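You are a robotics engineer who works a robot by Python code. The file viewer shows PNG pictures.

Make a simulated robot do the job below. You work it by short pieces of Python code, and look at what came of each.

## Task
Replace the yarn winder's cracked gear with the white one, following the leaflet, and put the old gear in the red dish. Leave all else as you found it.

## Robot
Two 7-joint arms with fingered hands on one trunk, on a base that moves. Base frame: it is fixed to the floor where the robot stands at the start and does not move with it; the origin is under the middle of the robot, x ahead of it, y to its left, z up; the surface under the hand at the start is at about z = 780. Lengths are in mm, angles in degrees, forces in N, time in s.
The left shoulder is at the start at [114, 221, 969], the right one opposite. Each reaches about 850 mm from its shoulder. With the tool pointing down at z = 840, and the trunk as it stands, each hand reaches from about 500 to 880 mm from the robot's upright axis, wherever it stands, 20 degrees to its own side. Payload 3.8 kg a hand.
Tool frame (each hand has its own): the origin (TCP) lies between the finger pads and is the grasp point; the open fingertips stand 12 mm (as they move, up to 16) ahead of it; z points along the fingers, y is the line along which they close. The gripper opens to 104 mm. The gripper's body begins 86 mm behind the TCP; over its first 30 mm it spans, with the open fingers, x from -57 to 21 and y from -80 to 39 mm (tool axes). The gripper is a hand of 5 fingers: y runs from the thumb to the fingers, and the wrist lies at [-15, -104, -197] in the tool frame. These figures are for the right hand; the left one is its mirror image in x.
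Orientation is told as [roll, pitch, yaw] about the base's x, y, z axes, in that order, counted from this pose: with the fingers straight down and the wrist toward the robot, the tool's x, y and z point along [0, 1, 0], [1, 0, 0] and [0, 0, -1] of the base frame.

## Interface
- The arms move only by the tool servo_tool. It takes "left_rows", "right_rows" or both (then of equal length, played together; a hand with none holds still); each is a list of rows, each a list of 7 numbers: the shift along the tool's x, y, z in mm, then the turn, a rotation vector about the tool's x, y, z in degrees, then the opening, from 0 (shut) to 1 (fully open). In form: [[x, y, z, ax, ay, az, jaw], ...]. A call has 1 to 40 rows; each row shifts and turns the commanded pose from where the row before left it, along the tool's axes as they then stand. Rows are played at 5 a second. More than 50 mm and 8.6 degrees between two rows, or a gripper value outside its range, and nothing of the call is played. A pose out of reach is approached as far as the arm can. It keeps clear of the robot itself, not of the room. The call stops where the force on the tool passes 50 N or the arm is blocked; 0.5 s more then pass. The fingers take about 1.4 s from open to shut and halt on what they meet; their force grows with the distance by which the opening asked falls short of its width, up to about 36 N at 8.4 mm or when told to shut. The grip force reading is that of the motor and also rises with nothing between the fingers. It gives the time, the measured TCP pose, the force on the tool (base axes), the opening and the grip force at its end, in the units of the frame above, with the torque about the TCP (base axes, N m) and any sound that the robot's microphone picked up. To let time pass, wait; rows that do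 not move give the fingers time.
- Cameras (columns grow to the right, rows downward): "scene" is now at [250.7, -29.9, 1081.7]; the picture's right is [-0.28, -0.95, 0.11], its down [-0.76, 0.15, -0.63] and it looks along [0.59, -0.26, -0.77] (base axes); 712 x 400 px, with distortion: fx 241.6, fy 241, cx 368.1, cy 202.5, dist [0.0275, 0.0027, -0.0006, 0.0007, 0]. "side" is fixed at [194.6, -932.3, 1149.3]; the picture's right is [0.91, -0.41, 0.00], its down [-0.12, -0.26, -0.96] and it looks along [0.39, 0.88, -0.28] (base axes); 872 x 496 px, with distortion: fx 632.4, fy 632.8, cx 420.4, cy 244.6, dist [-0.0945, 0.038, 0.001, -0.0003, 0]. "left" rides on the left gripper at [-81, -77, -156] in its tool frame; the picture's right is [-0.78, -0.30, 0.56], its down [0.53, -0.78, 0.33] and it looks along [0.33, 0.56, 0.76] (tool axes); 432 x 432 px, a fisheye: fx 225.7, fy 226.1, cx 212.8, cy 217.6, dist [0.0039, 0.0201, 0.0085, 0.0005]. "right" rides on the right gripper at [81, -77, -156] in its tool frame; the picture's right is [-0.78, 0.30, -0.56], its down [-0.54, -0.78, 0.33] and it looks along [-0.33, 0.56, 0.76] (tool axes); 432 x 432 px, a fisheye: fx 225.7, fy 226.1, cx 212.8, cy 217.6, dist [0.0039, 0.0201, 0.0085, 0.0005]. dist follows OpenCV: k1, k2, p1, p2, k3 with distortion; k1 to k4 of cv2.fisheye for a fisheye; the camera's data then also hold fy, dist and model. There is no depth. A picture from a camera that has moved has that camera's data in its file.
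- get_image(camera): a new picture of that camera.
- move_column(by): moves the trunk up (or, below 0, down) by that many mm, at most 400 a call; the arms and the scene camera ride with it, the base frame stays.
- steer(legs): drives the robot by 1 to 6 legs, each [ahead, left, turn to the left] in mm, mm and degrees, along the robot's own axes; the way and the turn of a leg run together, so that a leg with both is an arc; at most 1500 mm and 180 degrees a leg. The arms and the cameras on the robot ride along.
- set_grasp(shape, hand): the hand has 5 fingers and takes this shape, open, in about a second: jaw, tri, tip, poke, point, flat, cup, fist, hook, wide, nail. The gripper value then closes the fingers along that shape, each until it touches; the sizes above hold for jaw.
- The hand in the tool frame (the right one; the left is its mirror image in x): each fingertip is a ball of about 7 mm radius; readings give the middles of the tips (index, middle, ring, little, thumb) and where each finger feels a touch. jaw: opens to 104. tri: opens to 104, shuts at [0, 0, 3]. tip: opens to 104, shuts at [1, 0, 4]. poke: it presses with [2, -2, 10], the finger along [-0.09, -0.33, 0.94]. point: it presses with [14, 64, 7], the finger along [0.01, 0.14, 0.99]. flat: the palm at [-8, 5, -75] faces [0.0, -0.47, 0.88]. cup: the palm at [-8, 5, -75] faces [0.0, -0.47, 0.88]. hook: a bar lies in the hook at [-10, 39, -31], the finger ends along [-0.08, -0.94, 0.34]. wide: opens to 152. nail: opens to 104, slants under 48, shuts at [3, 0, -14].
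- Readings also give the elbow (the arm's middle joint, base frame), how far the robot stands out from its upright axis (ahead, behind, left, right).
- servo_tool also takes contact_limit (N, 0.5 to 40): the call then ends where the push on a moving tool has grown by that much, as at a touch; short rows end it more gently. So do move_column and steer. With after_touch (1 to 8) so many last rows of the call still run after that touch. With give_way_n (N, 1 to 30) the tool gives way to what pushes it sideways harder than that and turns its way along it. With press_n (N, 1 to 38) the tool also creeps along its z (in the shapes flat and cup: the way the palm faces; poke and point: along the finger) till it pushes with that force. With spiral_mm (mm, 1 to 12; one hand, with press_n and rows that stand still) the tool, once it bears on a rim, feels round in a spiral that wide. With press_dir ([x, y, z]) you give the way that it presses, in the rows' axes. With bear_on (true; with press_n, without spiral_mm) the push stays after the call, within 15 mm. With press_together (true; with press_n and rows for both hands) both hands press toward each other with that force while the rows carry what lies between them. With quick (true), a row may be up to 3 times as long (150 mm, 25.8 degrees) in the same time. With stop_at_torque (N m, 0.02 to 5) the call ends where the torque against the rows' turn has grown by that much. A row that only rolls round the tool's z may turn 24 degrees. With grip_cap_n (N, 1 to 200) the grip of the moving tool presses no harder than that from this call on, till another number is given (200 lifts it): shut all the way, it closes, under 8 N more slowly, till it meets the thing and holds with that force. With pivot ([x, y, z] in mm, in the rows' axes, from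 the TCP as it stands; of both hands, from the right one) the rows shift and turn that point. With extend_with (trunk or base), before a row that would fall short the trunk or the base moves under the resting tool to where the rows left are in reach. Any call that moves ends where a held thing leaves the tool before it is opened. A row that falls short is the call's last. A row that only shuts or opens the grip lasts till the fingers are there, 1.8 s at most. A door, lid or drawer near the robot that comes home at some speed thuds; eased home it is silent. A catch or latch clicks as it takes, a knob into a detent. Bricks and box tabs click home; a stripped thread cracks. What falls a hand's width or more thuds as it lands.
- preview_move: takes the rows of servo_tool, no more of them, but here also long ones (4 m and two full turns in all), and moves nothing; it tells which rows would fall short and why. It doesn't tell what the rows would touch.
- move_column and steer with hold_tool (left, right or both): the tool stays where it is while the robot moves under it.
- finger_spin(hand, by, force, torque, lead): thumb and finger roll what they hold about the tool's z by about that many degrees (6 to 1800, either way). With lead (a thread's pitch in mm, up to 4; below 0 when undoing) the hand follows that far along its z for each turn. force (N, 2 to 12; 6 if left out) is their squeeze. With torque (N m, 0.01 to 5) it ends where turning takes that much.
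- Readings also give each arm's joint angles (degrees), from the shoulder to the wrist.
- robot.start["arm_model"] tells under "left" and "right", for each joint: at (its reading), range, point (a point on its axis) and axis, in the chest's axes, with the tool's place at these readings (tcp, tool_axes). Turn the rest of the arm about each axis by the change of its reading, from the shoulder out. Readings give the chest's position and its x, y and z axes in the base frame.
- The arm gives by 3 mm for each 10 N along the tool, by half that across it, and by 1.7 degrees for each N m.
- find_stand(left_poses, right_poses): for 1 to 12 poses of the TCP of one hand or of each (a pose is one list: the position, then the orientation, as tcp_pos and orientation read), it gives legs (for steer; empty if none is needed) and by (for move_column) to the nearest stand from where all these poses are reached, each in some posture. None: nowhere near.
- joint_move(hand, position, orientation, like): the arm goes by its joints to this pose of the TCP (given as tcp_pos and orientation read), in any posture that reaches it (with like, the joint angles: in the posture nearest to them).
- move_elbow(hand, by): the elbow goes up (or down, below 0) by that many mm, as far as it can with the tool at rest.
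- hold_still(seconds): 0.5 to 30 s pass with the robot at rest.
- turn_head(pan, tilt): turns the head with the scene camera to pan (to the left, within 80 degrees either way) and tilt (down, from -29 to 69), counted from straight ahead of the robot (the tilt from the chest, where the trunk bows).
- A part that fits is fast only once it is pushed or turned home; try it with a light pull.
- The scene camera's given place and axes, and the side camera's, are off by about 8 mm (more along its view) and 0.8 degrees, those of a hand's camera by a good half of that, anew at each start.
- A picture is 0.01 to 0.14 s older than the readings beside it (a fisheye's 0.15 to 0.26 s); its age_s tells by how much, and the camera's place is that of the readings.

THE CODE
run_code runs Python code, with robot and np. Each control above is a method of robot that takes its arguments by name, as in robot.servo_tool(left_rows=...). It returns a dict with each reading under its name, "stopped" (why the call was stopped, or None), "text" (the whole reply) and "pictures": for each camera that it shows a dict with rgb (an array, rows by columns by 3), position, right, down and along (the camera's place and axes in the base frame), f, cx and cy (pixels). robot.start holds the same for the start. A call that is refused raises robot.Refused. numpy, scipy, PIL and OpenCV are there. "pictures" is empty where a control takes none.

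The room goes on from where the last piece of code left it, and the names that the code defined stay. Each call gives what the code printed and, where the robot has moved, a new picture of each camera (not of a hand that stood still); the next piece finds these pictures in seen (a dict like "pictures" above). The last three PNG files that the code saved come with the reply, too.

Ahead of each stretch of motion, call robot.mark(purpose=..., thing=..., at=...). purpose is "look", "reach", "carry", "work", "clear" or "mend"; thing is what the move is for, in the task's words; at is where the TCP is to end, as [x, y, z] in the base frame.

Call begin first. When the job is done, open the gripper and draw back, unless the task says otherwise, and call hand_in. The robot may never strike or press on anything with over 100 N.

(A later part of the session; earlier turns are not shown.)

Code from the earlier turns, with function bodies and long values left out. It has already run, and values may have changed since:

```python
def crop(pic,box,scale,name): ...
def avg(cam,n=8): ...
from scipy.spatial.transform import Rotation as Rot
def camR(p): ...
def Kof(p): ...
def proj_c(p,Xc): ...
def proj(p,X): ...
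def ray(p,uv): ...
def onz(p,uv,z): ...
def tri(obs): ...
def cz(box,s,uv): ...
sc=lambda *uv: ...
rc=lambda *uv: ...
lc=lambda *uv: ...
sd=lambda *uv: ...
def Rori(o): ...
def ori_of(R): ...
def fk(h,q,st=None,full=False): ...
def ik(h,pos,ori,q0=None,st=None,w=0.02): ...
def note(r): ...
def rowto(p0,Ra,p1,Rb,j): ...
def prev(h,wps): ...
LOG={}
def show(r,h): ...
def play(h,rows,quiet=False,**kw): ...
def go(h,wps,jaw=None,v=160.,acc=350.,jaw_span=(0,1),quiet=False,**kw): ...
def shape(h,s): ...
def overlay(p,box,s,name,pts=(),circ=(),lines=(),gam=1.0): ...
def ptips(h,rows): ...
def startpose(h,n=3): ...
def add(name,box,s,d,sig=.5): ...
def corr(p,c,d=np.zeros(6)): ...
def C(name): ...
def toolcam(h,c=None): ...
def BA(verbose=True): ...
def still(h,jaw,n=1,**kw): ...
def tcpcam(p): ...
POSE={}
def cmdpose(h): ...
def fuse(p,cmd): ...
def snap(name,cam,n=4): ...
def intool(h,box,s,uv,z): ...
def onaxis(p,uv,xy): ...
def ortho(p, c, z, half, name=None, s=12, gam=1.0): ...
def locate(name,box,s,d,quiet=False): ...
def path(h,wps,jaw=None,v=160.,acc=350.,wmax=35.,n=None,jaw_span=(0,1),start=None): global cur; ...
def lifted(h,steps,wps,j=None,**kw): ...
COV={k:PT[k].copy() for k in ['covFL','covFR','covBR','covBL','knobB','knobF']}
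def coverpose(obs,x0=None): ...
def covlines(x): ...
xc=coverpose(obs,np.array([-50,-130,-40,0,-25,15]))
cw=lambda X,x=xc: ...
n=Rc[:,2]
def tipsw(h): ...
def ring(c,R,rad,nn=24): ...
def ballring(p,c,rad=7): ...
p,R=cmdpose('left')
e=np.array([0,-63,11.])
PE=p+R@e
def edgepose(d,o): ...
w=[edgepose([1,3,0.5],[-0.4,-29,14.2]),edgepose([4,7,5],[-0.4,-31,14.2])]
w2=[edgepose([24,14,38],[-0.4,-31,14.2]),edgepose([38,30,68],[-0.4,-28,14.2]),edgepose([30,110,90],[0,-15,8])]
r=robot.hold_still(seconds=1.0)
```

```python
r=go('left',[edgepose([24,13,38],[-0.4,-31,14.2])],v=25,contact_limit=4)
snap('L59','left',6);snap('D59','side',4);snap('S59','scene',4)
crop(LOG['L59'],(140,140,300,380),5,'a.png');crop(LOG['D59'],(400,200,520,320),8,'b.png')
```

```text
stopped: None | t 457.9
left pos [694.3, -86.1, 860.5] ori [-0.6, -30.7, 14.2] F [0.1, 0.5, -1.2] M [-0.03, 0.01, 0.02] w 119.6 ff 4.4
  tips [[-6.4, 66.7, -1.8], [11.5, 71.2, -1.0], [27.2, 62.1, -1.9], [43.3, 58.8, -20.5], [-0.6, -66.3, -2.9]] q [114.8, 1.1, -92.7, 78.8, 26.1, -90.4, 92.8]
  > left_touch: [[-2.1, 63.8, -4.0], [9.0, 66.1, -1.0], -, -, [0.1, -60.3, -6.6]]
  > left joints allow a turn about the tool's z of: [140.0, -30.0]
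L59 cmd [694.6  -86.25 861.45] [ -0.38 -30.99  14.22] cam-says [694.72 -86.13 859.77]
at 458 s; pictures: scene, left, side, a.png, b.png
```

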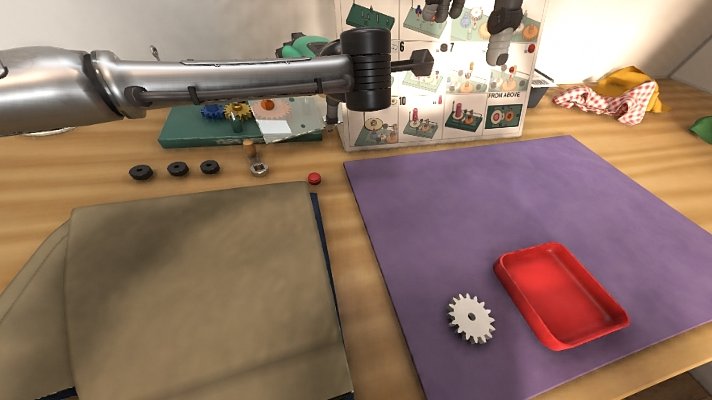

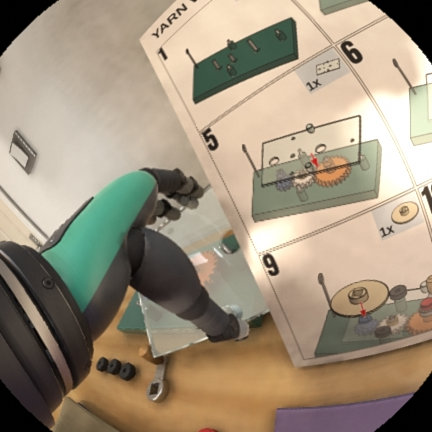

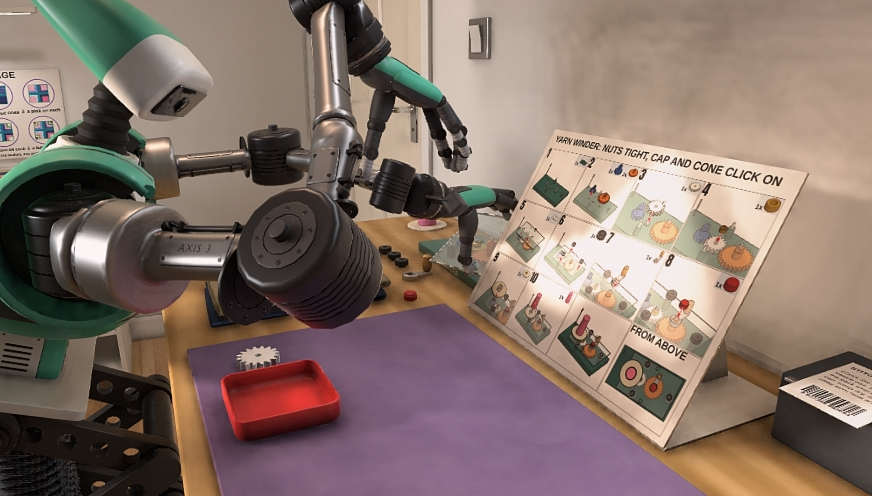

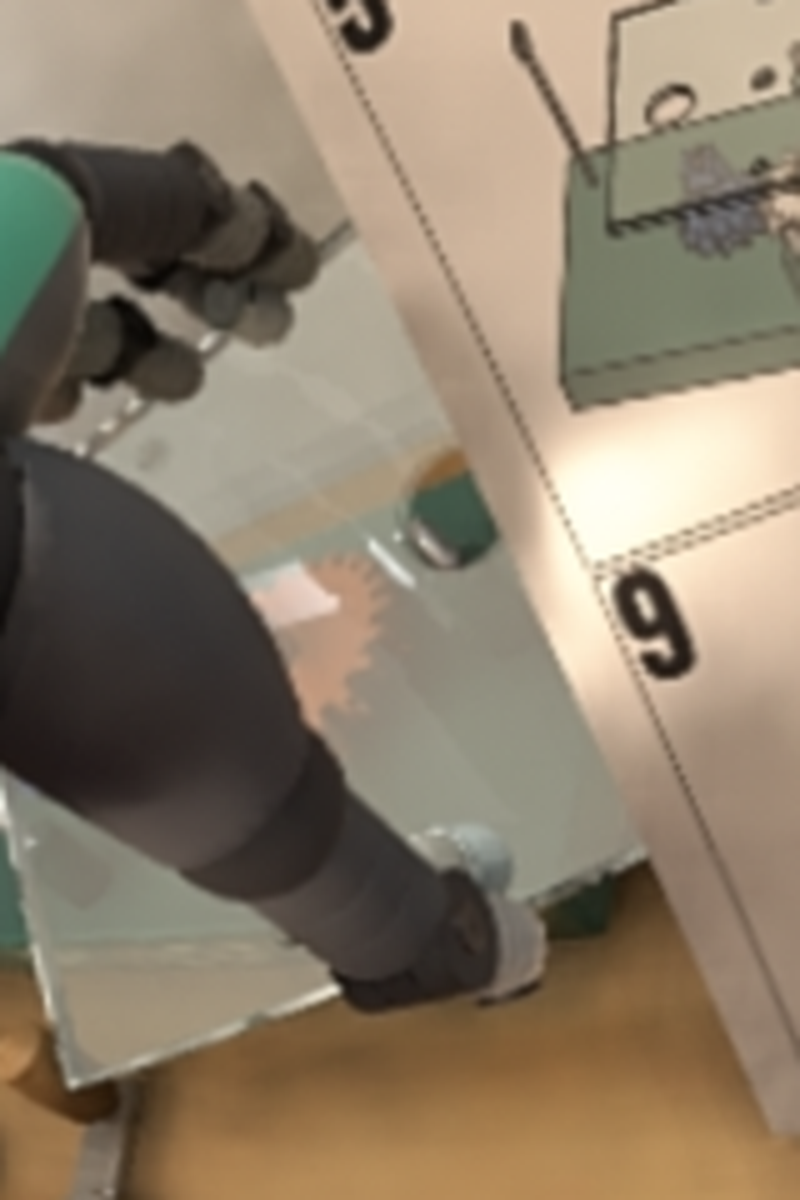

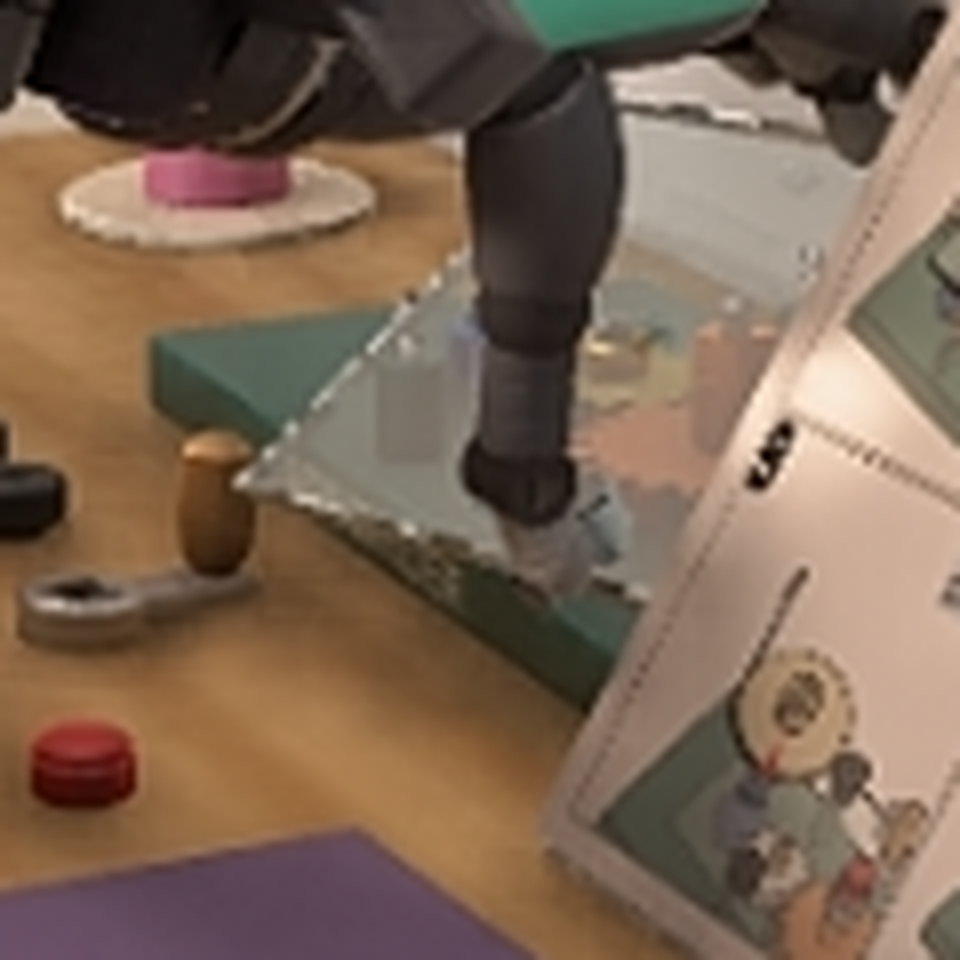

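```python
COV['holeO']=np.array([735.75,-3.0,826.8]);COV['holeB']=np.array([738.85,98.15,826.8])
b1=(140,140,300,380);b2=(400,200,520,320)
x1=coverpose([('L59',b1,5,{'covFL':(73,1085),'knobB':(228,302),'holeO':(450,507),'knobF':(443,862)}),('D59',b2,8,{'covFL':(238,484)})],xc+[20,13,40,0,-6,0])
Lf,K=covlines(x1);print([l[0] for l in Lf])
p,R=cmdpose('left')
CT={k:R.T@(cw(COV[k],x1)-p) for k in COV};print(CT)
lb,e_=tri([(C('L59'),cz(b1,5,(785,1135))),(C('D59'),cz(b2,8,(548,845)))]);print(lb,e_)
lt,e_=tri([(C('L59'),(140,41)),(C('D59'),(555,130))]);print(lt,e_)
print(onz(C('D59'),(665,449),782.8))
overlay(C('L59'),b1,5,'a.png',lines=Lf+[(lb,lt)]);overlay(C('D59'),b2,8,'b.png',lines=Lf+[(lb,lt)])
```

```text
knob [652.45 -94.91 833.7 ] rpy [ -4.53 -31.64  19.22] res [ 0.3  0.2 -0.1  0.1  0.   0.2 -0.  -0.   0.4 -0.7]
[array([621.29,   9.7 , 815.79]), array([ 676.82, -193.63,  826.52]), array([ 783.99, -160.82,  895.8 ]), array([727.56,  42.8 , 884.41])]
{'covFL': array([111.12, -64.23,  13.94]), 'covFR': array([-99.67, -55.37,   8.15]), 'covBR': array([-94.2 ,  76.27,   6.37]), 'covBL': array([117.08,  66.38,  12.31]), 'knobB': array([ 6.86, 63.04, -5.4 ]), 'knobF': array([  2.1 , -51.25,  -3.75]), 'holeO': array([-14.65,   6.52,   9.51]), 'holeB': array([86.42,  2.15, 12.25])}
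[ 622.66 -126.68  780.26] [0.9, 0.9]
[ 770.06 -128.35 1042.58] [1.0, 1.0]
[ 616.95 -549.14  782.8 ]
at 458 s; pictures: scene, side, a.png, b.png
```

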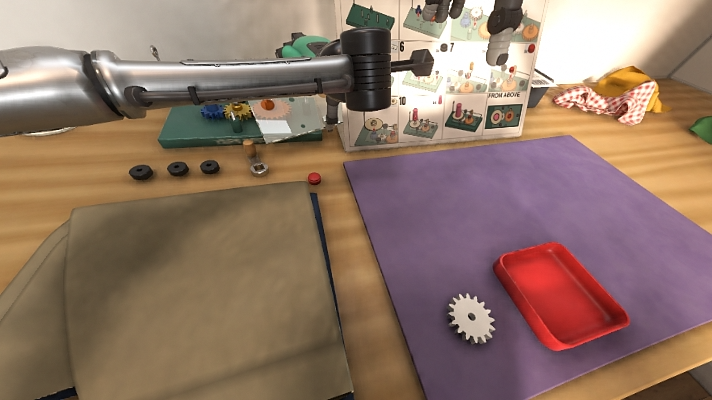

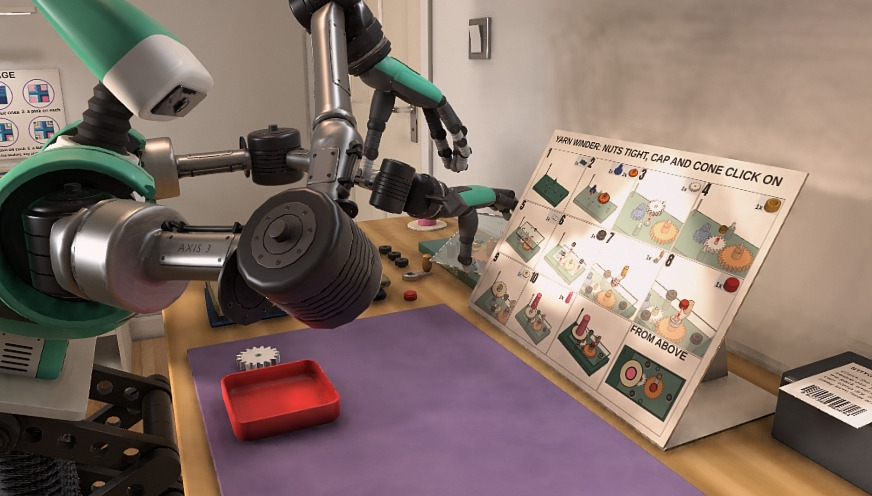

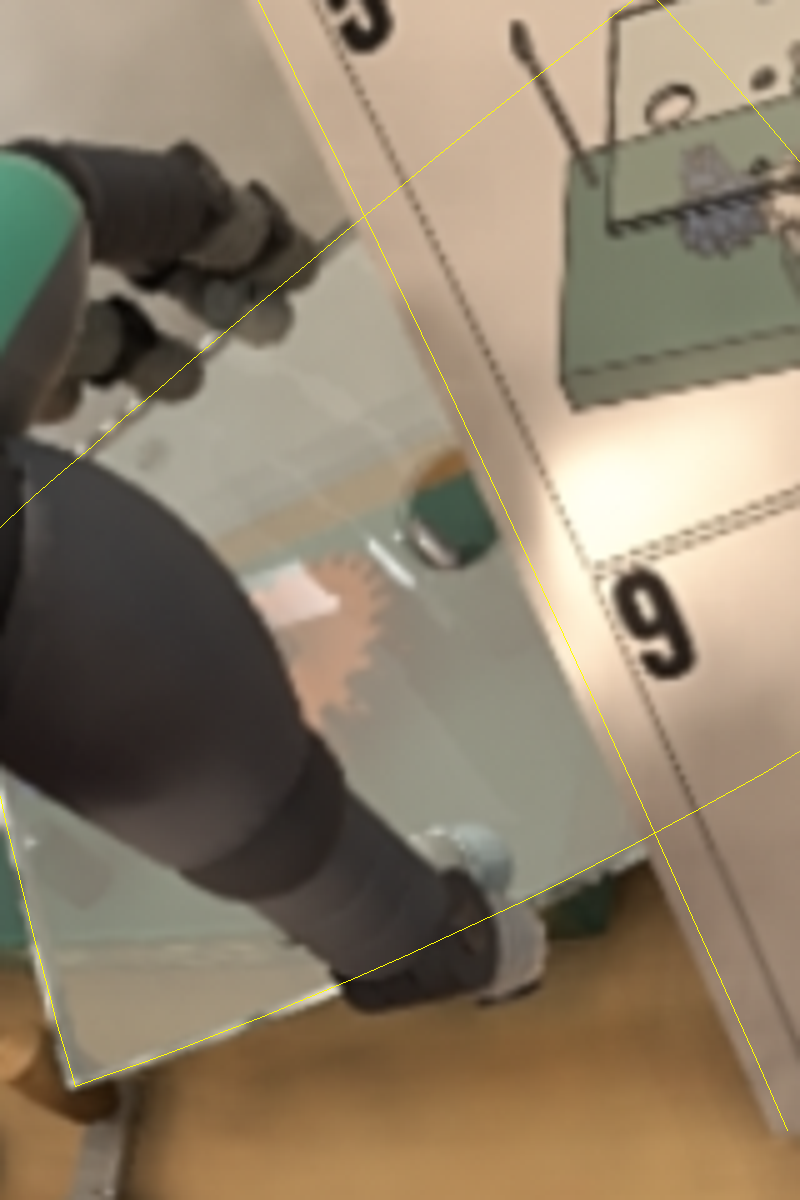

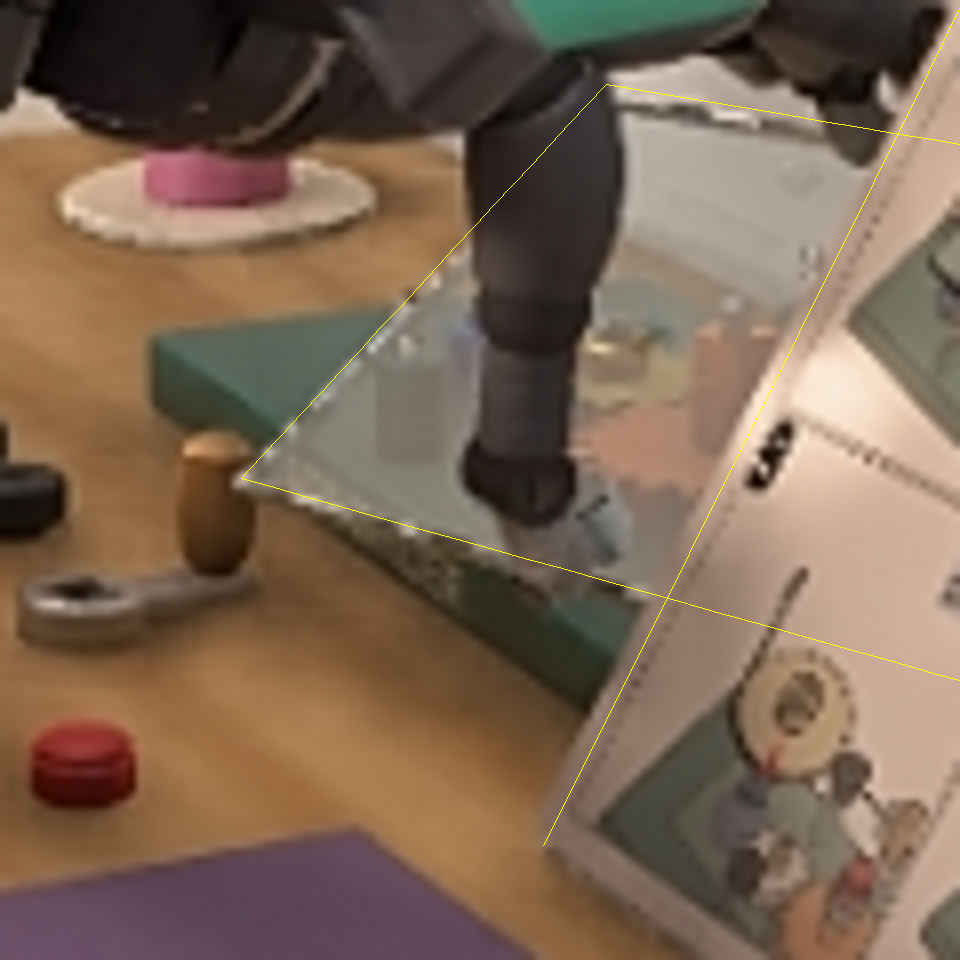

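```python
robot.mark(purpose='carry',thing='clear cover',at=[615,322,795])
op=[1.4,0.6,0]
w=[edgepose([42,22,68],[-0.4,-31,14.2]),edgepose([44,70,78],[-0.4,-29,14.2]),edgepose([38,125,84],[0,-24,12]),([675,120,893],[0.6,-12,6]),([628,260,860],[1.2,-2,1]),([615,322,806],op)]
print(prev('left',w))
rows=path('left',w,v=110,acc=160)
# clearance check of the cover along the rows
p,R=cmdpose('left');cs=np.array([CT[k] for k in['covFL','covFR','covBR','covBL']])
for i,rw in enumerate(rows):
    p=p+R@np.array(rw[:3]);R=R@Rot.from_rotvec(rw[3:6],degrees=True).as_matrix();W=p+cs@R.T
    t=(-124-W[0,1])/(W[1,1]-W[0,1]);E=W[0]+t*(W[1]-W[0]);cl=E[0]-(626.2+.562*(E[2]-780.3)) if t<1 else None
    print(i,p.round(0),'minz',W[:,2].min().round(0),'maxx',W[:,0].max().round(0),'y',W[:,1].min().round(0),W[:,1].max().round(0),'leaf',None if cl is None else round(cl,1))
```

```text
every row is in reach
left fingertips at the last pose, as now bent (base frame): [[682.0, 315.0, 807.0], [686.0, 333.0, 807.0], [677.0, 349.0, 807.0], [674.0, 365.0, 827.0], [549.0, 322.0, 810.0]]
0 [697. -86. 865.] minz 819.0 maxx 786.0 y -194.0 43.0 leaf 7.8
1 [702. -85. 874.] minz 829.0 maxx 792.0 y -192.0 44.0 leaf 8.5
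2 [710. -81. 887.] minz 841.0 maxx 799.0 y -188.0 48.0 leaf 10.0
3 [714. -70. 894.] minz 849.0 maxx 803.0 y -178.0 59.0 leaf 11.8
4 [715. -48. 898.] minz 853.0 maxx 805.0 y -155.0 81.0 leaf 15.8
5 [716. -24. 900.] minz 856.0 maxx 806.0 y -132.0 105.0 leaf 19.7
6 [715.  -3. 901.] minz 859.0 maxx 806.0 y -111.0 126.0 leaf None
7 [714.  18. 901.] minz 862.0 maxx 804.0 y -89.0 146.0 leaf None
8 [711.  38. 901.] minz 864.0 maxx 801.0 y -69.0 166.0 leaf None
9 [704.  58. 900.] minz 865.0 maxx 794.0 y -48.0 185.0 leaf None
10 [695.  78. 898.] minz 867.0 maxx 783.0 y -28.0 204.0 leaf None
11 [685.  97. 896.] minz 867.0 maxx 772.0 y -8.0 222.0 leaf None
12 [676. 117. 893.] minz 867.0 maxx 762.0 y 12.0 240.0 leaf None
13 [669. 136. 891.] minz 867.0 maxx 754.0 y 32.0 259.0 leaf None
14 [661. 157. 888.] minz 866.0 maxx 745.0 y 53.0 279.0 leaf None
15 [654. 177. 884.] minz 864.0 maxx 736.0 y 74.0 298.0 leaf None
16 [647. 197. 880.] minz 861.0 maxx 728.0 y 95.0 318.0 leaf None
17 [640. 217. 875.] minz 858.0 maxx 721.0 y 116.0 337.0 leaf None
18 [634. 236. 869.] minz 853.0 maxx 714.0 y 136.0 356.0 leaf None
19 [629. 255. 862.] minz 848.0 maxx 708.0 y 154.0 373.0 leaf None
20 [625. 272. 854.] minz 841.0 maxx 703.0 y 172.0 390.0 leaf None
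21 [621. 288. 841.] minz 829.0 maxx 698.0 y 188.0 406.0 leaf None
22 [618. 303. 827.] minz 816.0 maxx 695.0 y 204.0 421.0 leaf None
23 [616. 314. 816.] minz 805.0 maxx 693.0 y 214.0 431.0 leaf None
24 [615. 320. 808.] minz 798.0 maxx 692.0 y 221.0 437.0 leaf None
25 [615. 322. 806.] minz 795.0 maxx 691.0 y 223.0 439.0 leaf None
at 458 s; pictures: scene, side
```

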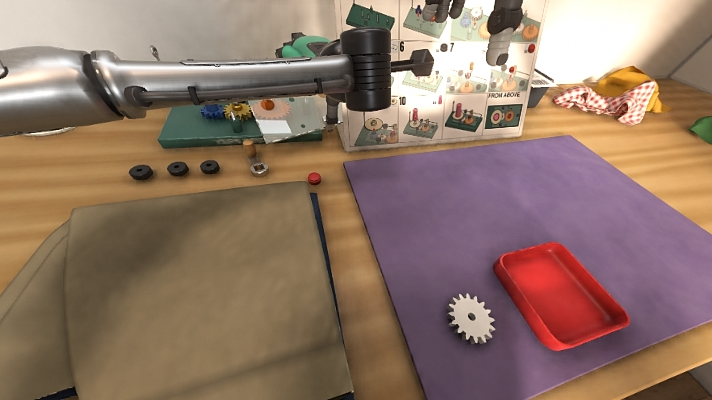

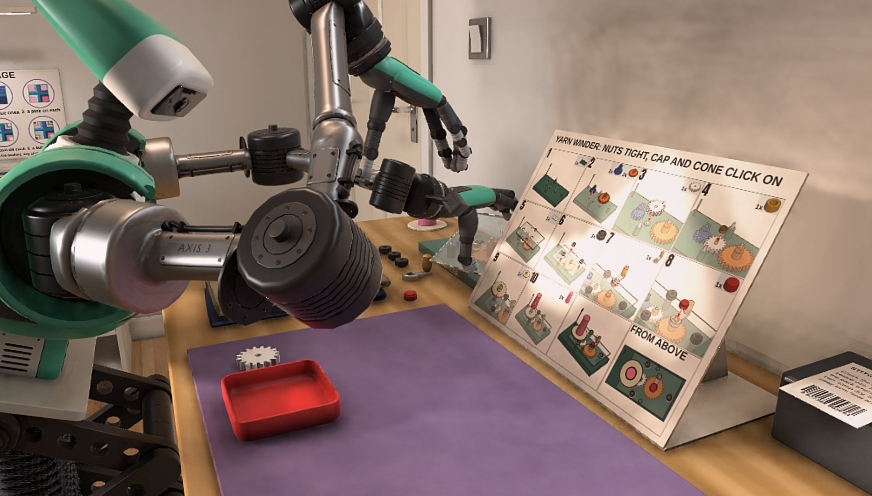

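```python
def chk(rows):
    p,R=cmdpose('left');TR=tipsw('right');out=[]
    for rw in rows[:9]:
        p=p+R@np.array(rw[:3]);R=R@Rot.from_rotvec(rw[3:6],degrees=True).as_matrix()
        c=p+R@np.array([-81,-77,-156.]);c2=c-R@np.array([.33,.56,.76])*18;wr=p+R@np.array([15,-104,-197.])
        out.append((c.round(0).tolist(),np.linalg.norm(TR-c,axis=1).min().round(0),np.linalg.norm(TR-c2,axis=1).min().round(0),np.linalg.norm(TR-wr,axis=1).min().round(0)))
    for o in out: print(o)
print(tipsw('right'));chk(rows)
print(robot.preview_move(left_rows=rows)['text'])
```

```text
[[ 554. -196. 1017.]
 [ 555. -213. 1016.]
 [ 555. -230. 1020.]
 [ 553. -245. 1039.]
 [ 437. -202. 1018.]]
([574.0, -200.0, 959.0], np.float64(61.0), np.float64(51.0), np.float64(99.0))
([580.0, -198.0, 969.0], np.float64(55.0), np.float64(42.0), np.float64(94.0))
([587.0, -194.0, 982.0], np.float64(49.0), np.float64(35.0), np.float64(92.0))
([591.0, -184.0, 989.0], np.float64(48.0), np.float64(32.0), np.float64(99.0))
([594.0, -161.0, 995.0], np.float64(58.0), np.float64(40.0), np.float64(121.0))
([597.0, -137.0, 1000.0], np.float64(75.0), np.float64(58.0), np.float64(144.0))
([598.0, -114.0, 1005.0], np.float64(94.0), np.float64(79.0), np.float64(168.0))
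([599.0, -90.0, 1011.0], np.float64(116.0), np.float64(102.0), np.float64(193.0))
([599.0, -67.0, 1016.0], np.float64(137.0), np.float64(125.0), np.float64(218.0))
every row is in reach
left fingertips at the last pose, as now bent (base frame): [[682.0, 315.0, 807.0], [686.0, 333.0, 807.0], [677.0, 349.0, 807.0], [674.0, 364.0, 828.0], [549.0, 322.0, 810.0]]
at 458 s; pictures: scene, side
```

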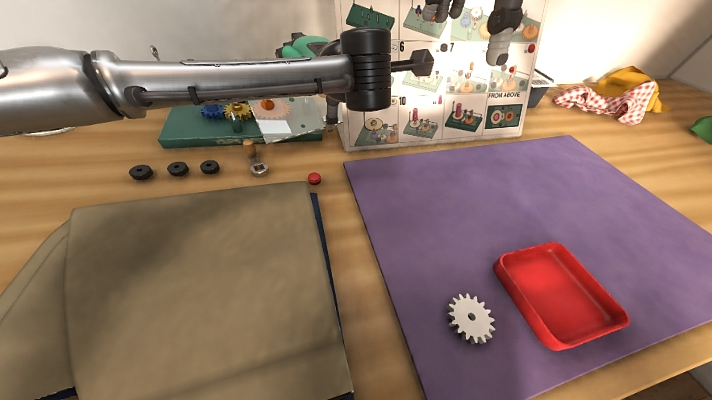

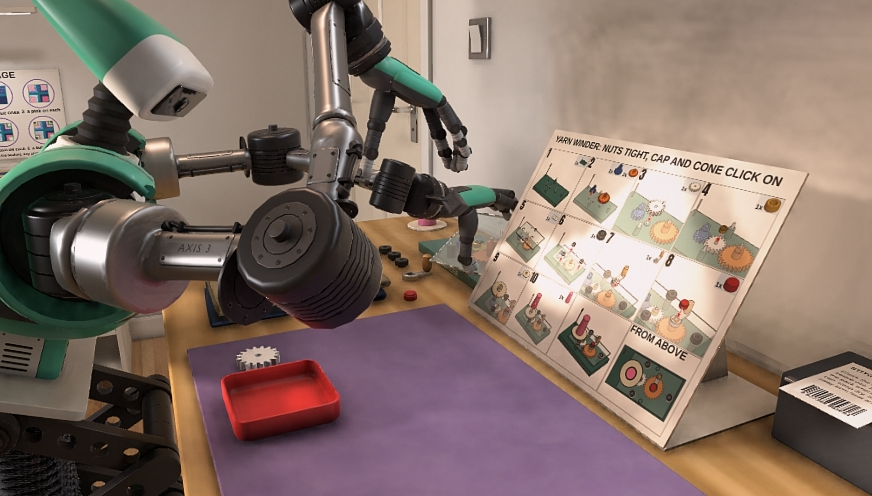

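```python
w=[edgepose([48,30,60],[-0.4,-30,14.2]),edgepose([56,70,74],[-0.4,-28,14.2]),edgepose([44,125,86],[0,-24,12]),([675,120,895],[0.6,-12,6]),([628,260,860],[1.2,-2,1]),([615,322,806],op)]
rows=path('left',w,v=110,acc=160);chk(rows)
p,R=cmdpose('left');dm=[]
for i,rw in enumerate(rows):
    p=p+R@np.array(rw[:3]);R=R@Rot.from_rotvec(rw[3:6],degrees=True).as_matrix();W=p+cs@R.T
    a,b=np.meshgrid(np.linspace(0,1,60),np.linspace(0,1,40));S=W[0]+a.ravel()[:,None]*(W[1]-W[0])+b.ravel()[:,None]*(W[3]-W[0])
    def d(c,top,rad): return (np.hypot(np.maximum(np.hypot(S[:,0]-c[0],S[:,1]-c[1])-rad,0),np.maximum(S[:,2]-4-top,0))).min()
    dm.append([d((629,37),820,9),d((686,58),838,3),d((735.7,-3),846,4),d((739,98),840,10),d((790,163),902,10),d((770,350),862,22),d((607,189),794,12)])
dm=np.array(dm);print(dm.min(0).round(0))
if dm.min()>8:
    r=play('left',rows)
    snap('L60','left',6);snap('S60','scene',4)
    crop(LOG['L60'],(60,100,432,432),3,'a.png')
```

```text
([575.0, -199.0, 958.0], np.float64(62.0), np.float64(52.0), np.float64(99.0))
([582.0, -196.0, 965.0], np.float64(59.0), np.float64(47.0), np.float64(96.0))
([593.0, -188.0, 974.0], np.float64(58.0), np.float64(44.0), np.float64(97.0))
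([602.0, -174.0, 984.0], np.float64(62.0), np.float64(45.0), np.float64(107.0))
([609.0, -153.0, 993.0], np.float64(74.0), np.float64(56.0), np.float64(126.0))
([611.0, -131.0, 1000.0], np.float64(88.0), np.float64(71.0), np.float64(148.0))
([609.0, -109.0, 1008.0], np.float64(104.0), np.float64(89.0), np.float64(172.0))
([606.0, -85.0, 1014.0], np.float64(122.0), np.float64(109.0), np.float64(197.0))
([602.0, -63.0, 1018.0], np.float64(141.0), np.float64(129.0), np.float64(221.0))
[14. 21. 27. 37. 24. 47. 17.]
stopped: None | t 463.6
left pos [615.1, 322.1, 804.5] ori [1.5, 0.7, 0.1] F [-0.2, -0.2, -1.6] M [0.02, 0.04, -0.03] w 118.3 ff 7.2
  tips [[-6.5, 65.3, -1.6], [10.7, 70.7, -2.5], [27.2, 62.1, -1.9], [43.3, 58.8, -20.5], [0.7, -65.7, -1.7]] q [107.0, 72.8, -80.0, 107.3, 67.9, -67.0, 37.5]
  > left_touch: [[-2.0, 63.8, -1.0], [9.6, 67.5, -1.9], -, -, [0.7, -58.4, -5.8]]
  > left joints allow a turn about the tool's z of: [130.0, -160.0]
L60 cmd [615.   322.1  805.65] [1.39 0.61 0.  ] cam-says [615.6  322.56 803.22]
at 464 s; pictures: scene, left, side, a.png
```

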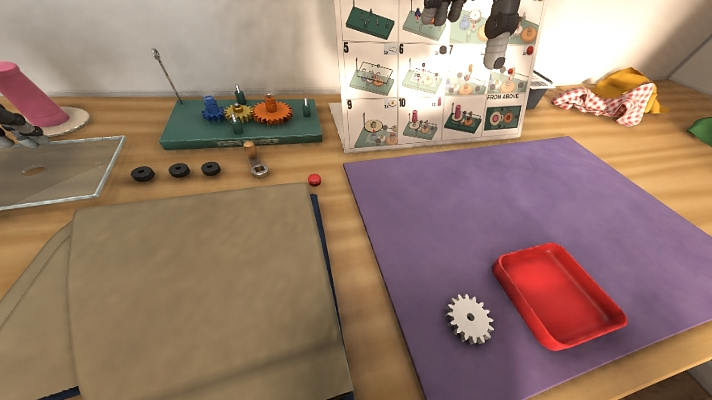

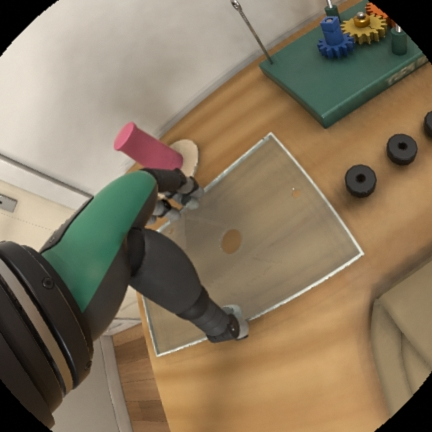

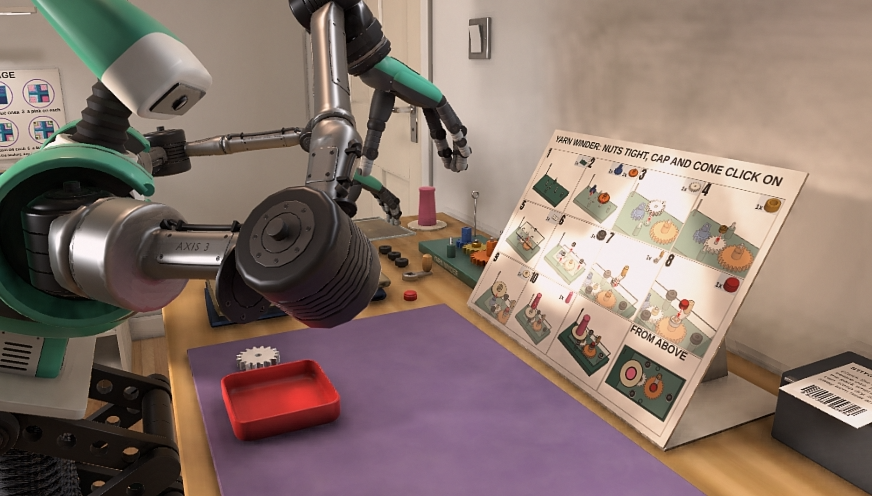

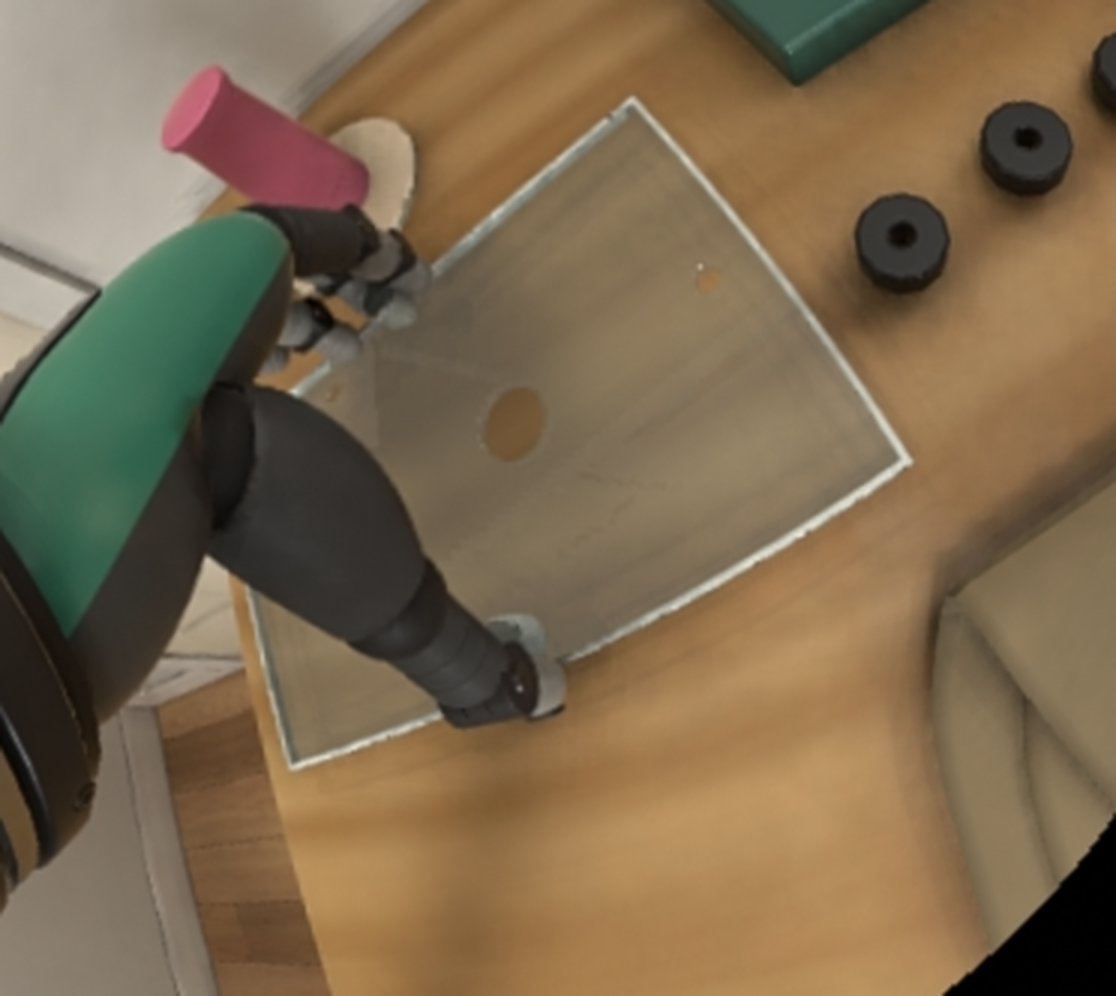

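```python
p,R=cmdpose('left');dn=lambda R,s,j:[*map(float,R.T@np.array([0,0,-s])),0,0,0,j]
r=play('left',[dn(R,3,.78)]*2+[dn(R,1.3,.78)]*9,contact_limit=2.5)
snap('L61','left',6);crop(LOG['L61'],(60,100,432,432),3,'a.png')
```

```text
stopped: stopped in row 11 (left hand): the force on the tool changed by as much as was asked; the commanded pose now lies on the row's line, as far along as the tool got | t 466.5
left pos [615.7, 323.1, 790.5] ori [1.5, 0.8, 0.2] F [-0.5, 0.3, -0.5] M [-0.05, -0.02, 0.02] w 117.5 ff 6.7
  tips [[-6.5, 67.2, -2.8], [12.2, 71.1, -0.7], [27.2, 62.1, -1.9], [43.3, 58.8, -20.5], [-0.2, -63.9, -1.8]] q [105.4, 72.9, -80.5, 107.5, 66.6, -65.5, 38.2]
  > left_touch: [[-1.7, 63.7, -2.0], [9.0, 67.7, -0.8], -, -, [1.0, -59.0, -6.1]]
  > left joints allow a turn about the tool's z of: [130.0, -160.0]
  > stopped in row 11 (left hand): the force on the tool changed by as much as was asked; the commanded pose now lies on the row's line, as far along as the tool got
L61 cmd [615.  322.1 790.4] [1.42 0.61 0.01] cam-says [615.5  321.85 791.07]
at 467 s; pictures: scene, left, side, a.png
```

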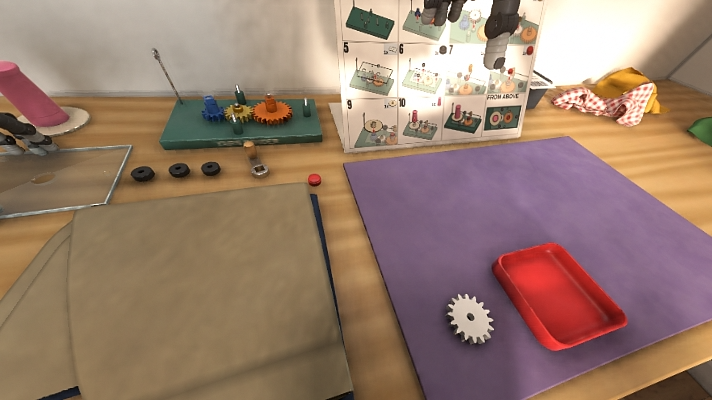

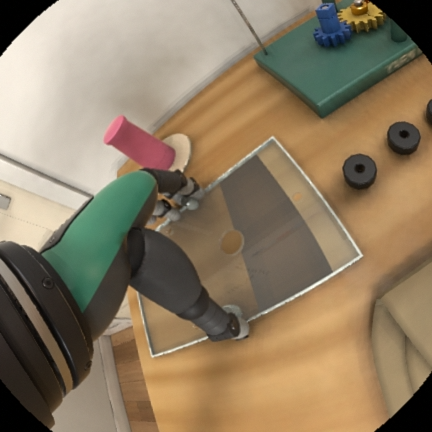

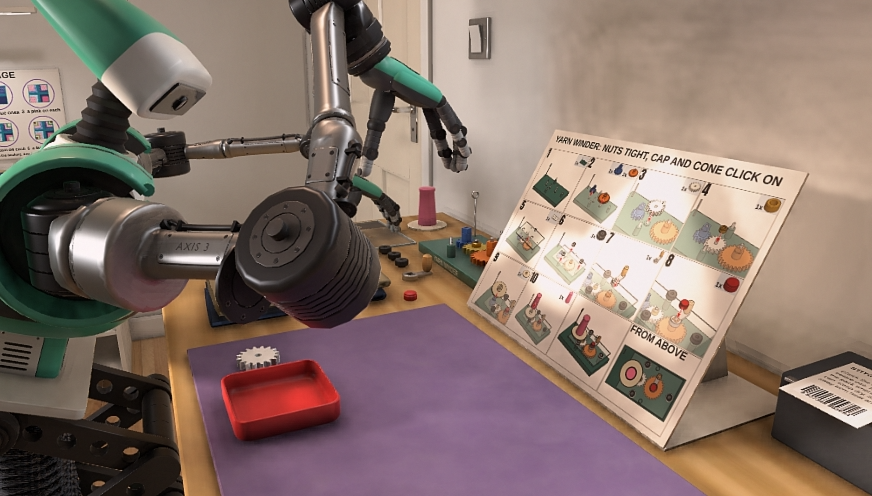

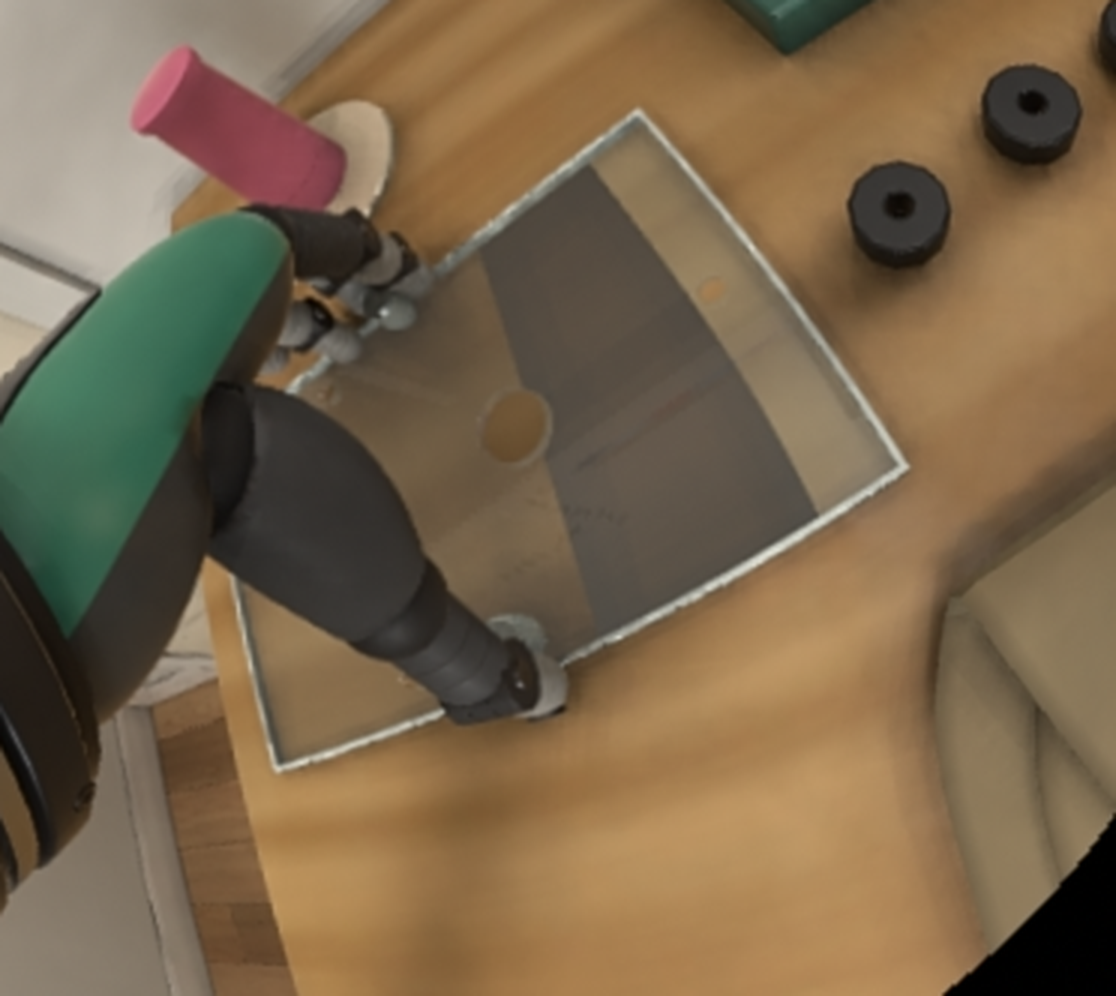

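```python
POSE['coverpark']=cmdpose('left')
robot.mark(purpose='clear',thing='clear cover',at=[650,230,870])
r=still('left',0.94)
snap('L62','left',6);snap('S62','scene',8);snap('D62','side',8)
crop(LOG['L62'],(60,100,432,432),3,'a.png');crop(LOG['S62'],(190,75,320,145),8,'b.png');crop(LOG['D62'],(440,215,510,275),14,'c.png')
```

```text
stopped: None | t 467.9
left pos [614.5, 322.5, 790.3] ori [1.5, 0.7, 0.2] F [-0.2, -0.5, 0.5] M [-0.01, 0.01, 0.05] w 141.5 ff 0.1
  tips [[-6.1, 78.2, -11.1], [10.3, 79.0, -8.8], [28.6, 78.3, -12.2], [43.8, 73.1, -32.6], [0.0, -79.1, -10.1]] q [105.3, 73.0, -80.5, 107.5, 66.5, -65.3, 38.3]
  > left_mean force: [-0.29, -0.1, 0.33]
  > right_mean force: [0.12, -0.02, 0.11]
  > left joints allow a turn about the tool's z of: [130.0, -160.0]
L62 cmd [614.9  322.2  790.45] [1.4  0.61 0.01] cam-says [615.42 322.28 789.52]
at 468 s; pictures: scene, left, side, a.png, b.png, c.png
```

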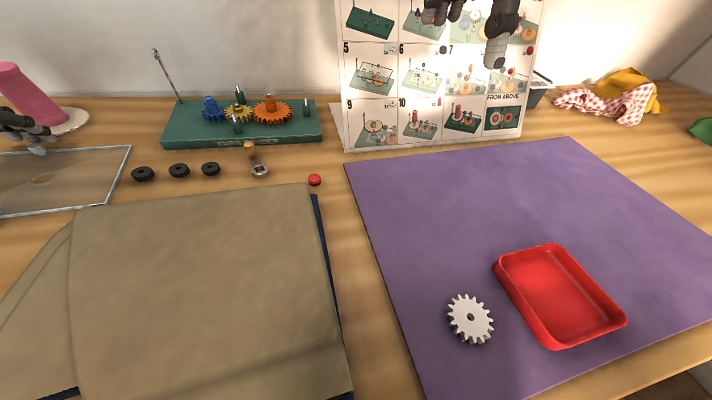

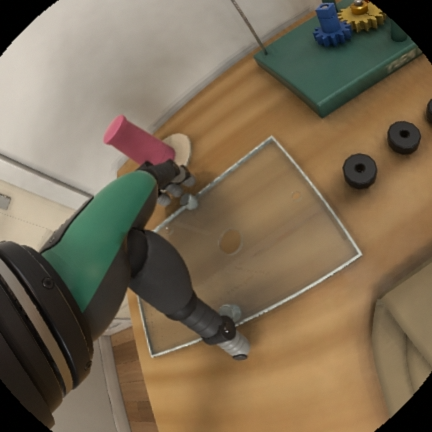

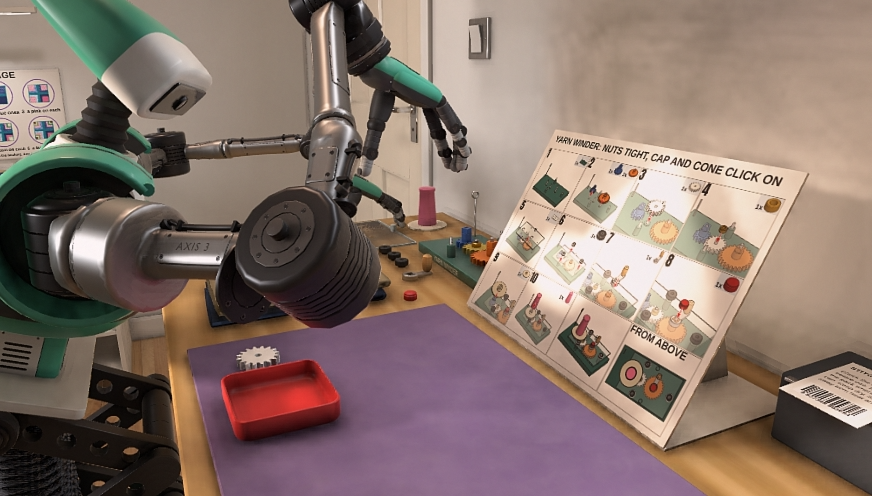

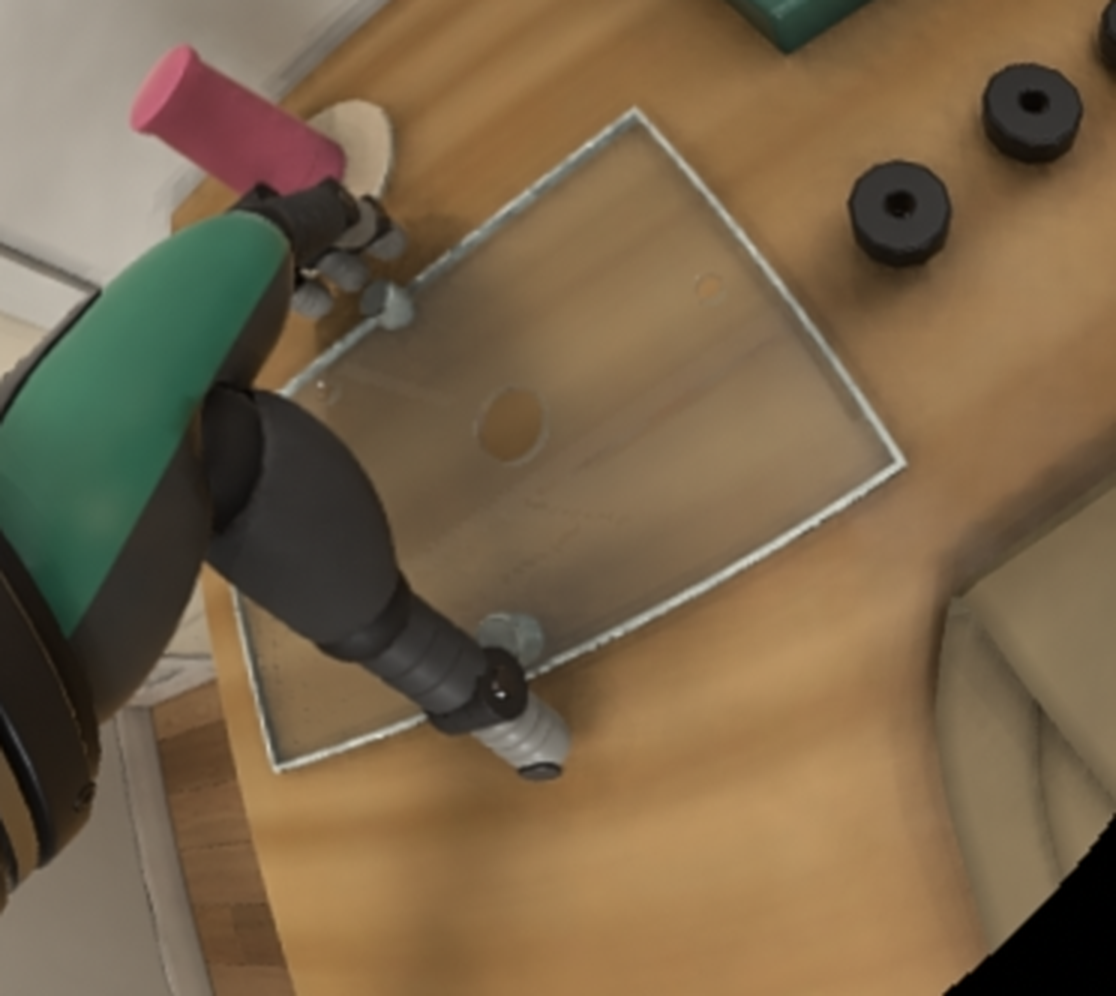

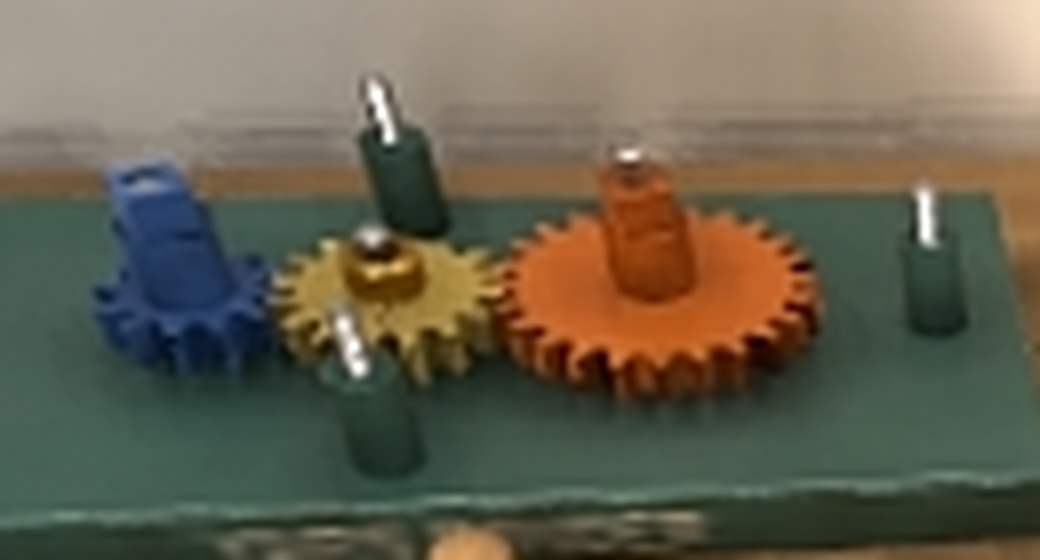

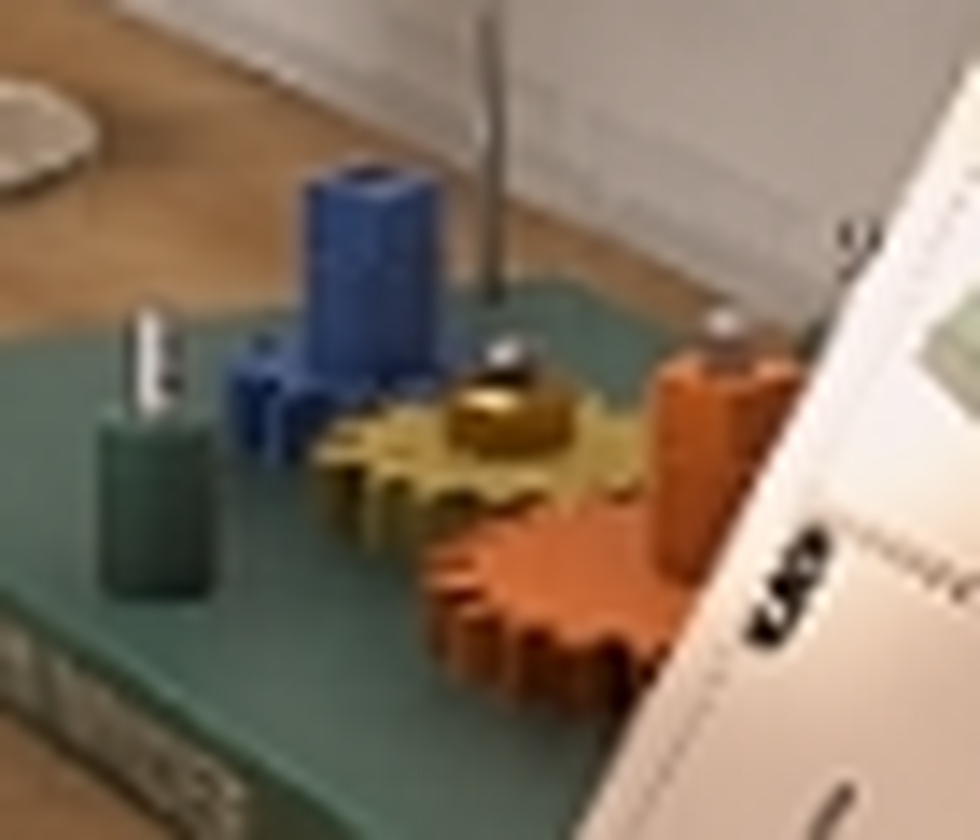

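```python
r=go('left',[([616,318,825],[1,0.5,0]),([655,200,885],[0,0,-12]),([690,130,895],[0,0,-20])],v=200,acc=400,quiet=True)
robot.mark(purpose='reach',thing='brass spacer',at=[738,57,812])
snap('L63','left',6)
shape('left','nail')
crop(LOG['L63'],(150,100,400,350),4,'a.png')
```

```text
L63 cmd [690.   130.15 895.  ] [  0.01  -0.   -20.  ] cam-says [689.86 130.3  896.98]
stopped: None | t 471.2
left pos [690.3, 131.4, 895.6] ori [-0.1, 0.1, -20.0] F [-0.7, 0.4, -0.6] M [0.02, 0.0, -0.01] w 90.5 ff 0.2
  tips [[-0.5, 58.4, 2.5], [9.1, -4.2, -46.2], [25.9, -6.5, -51.7], [36.8, -8.9, -55.6], [-2.9, -59.9, 1.6]] q [115.1, 39.2, -75.8, 84.1, 75.8, -73.3, 25.4]
at 471 s; pictures: scene, left, side, a.png
```

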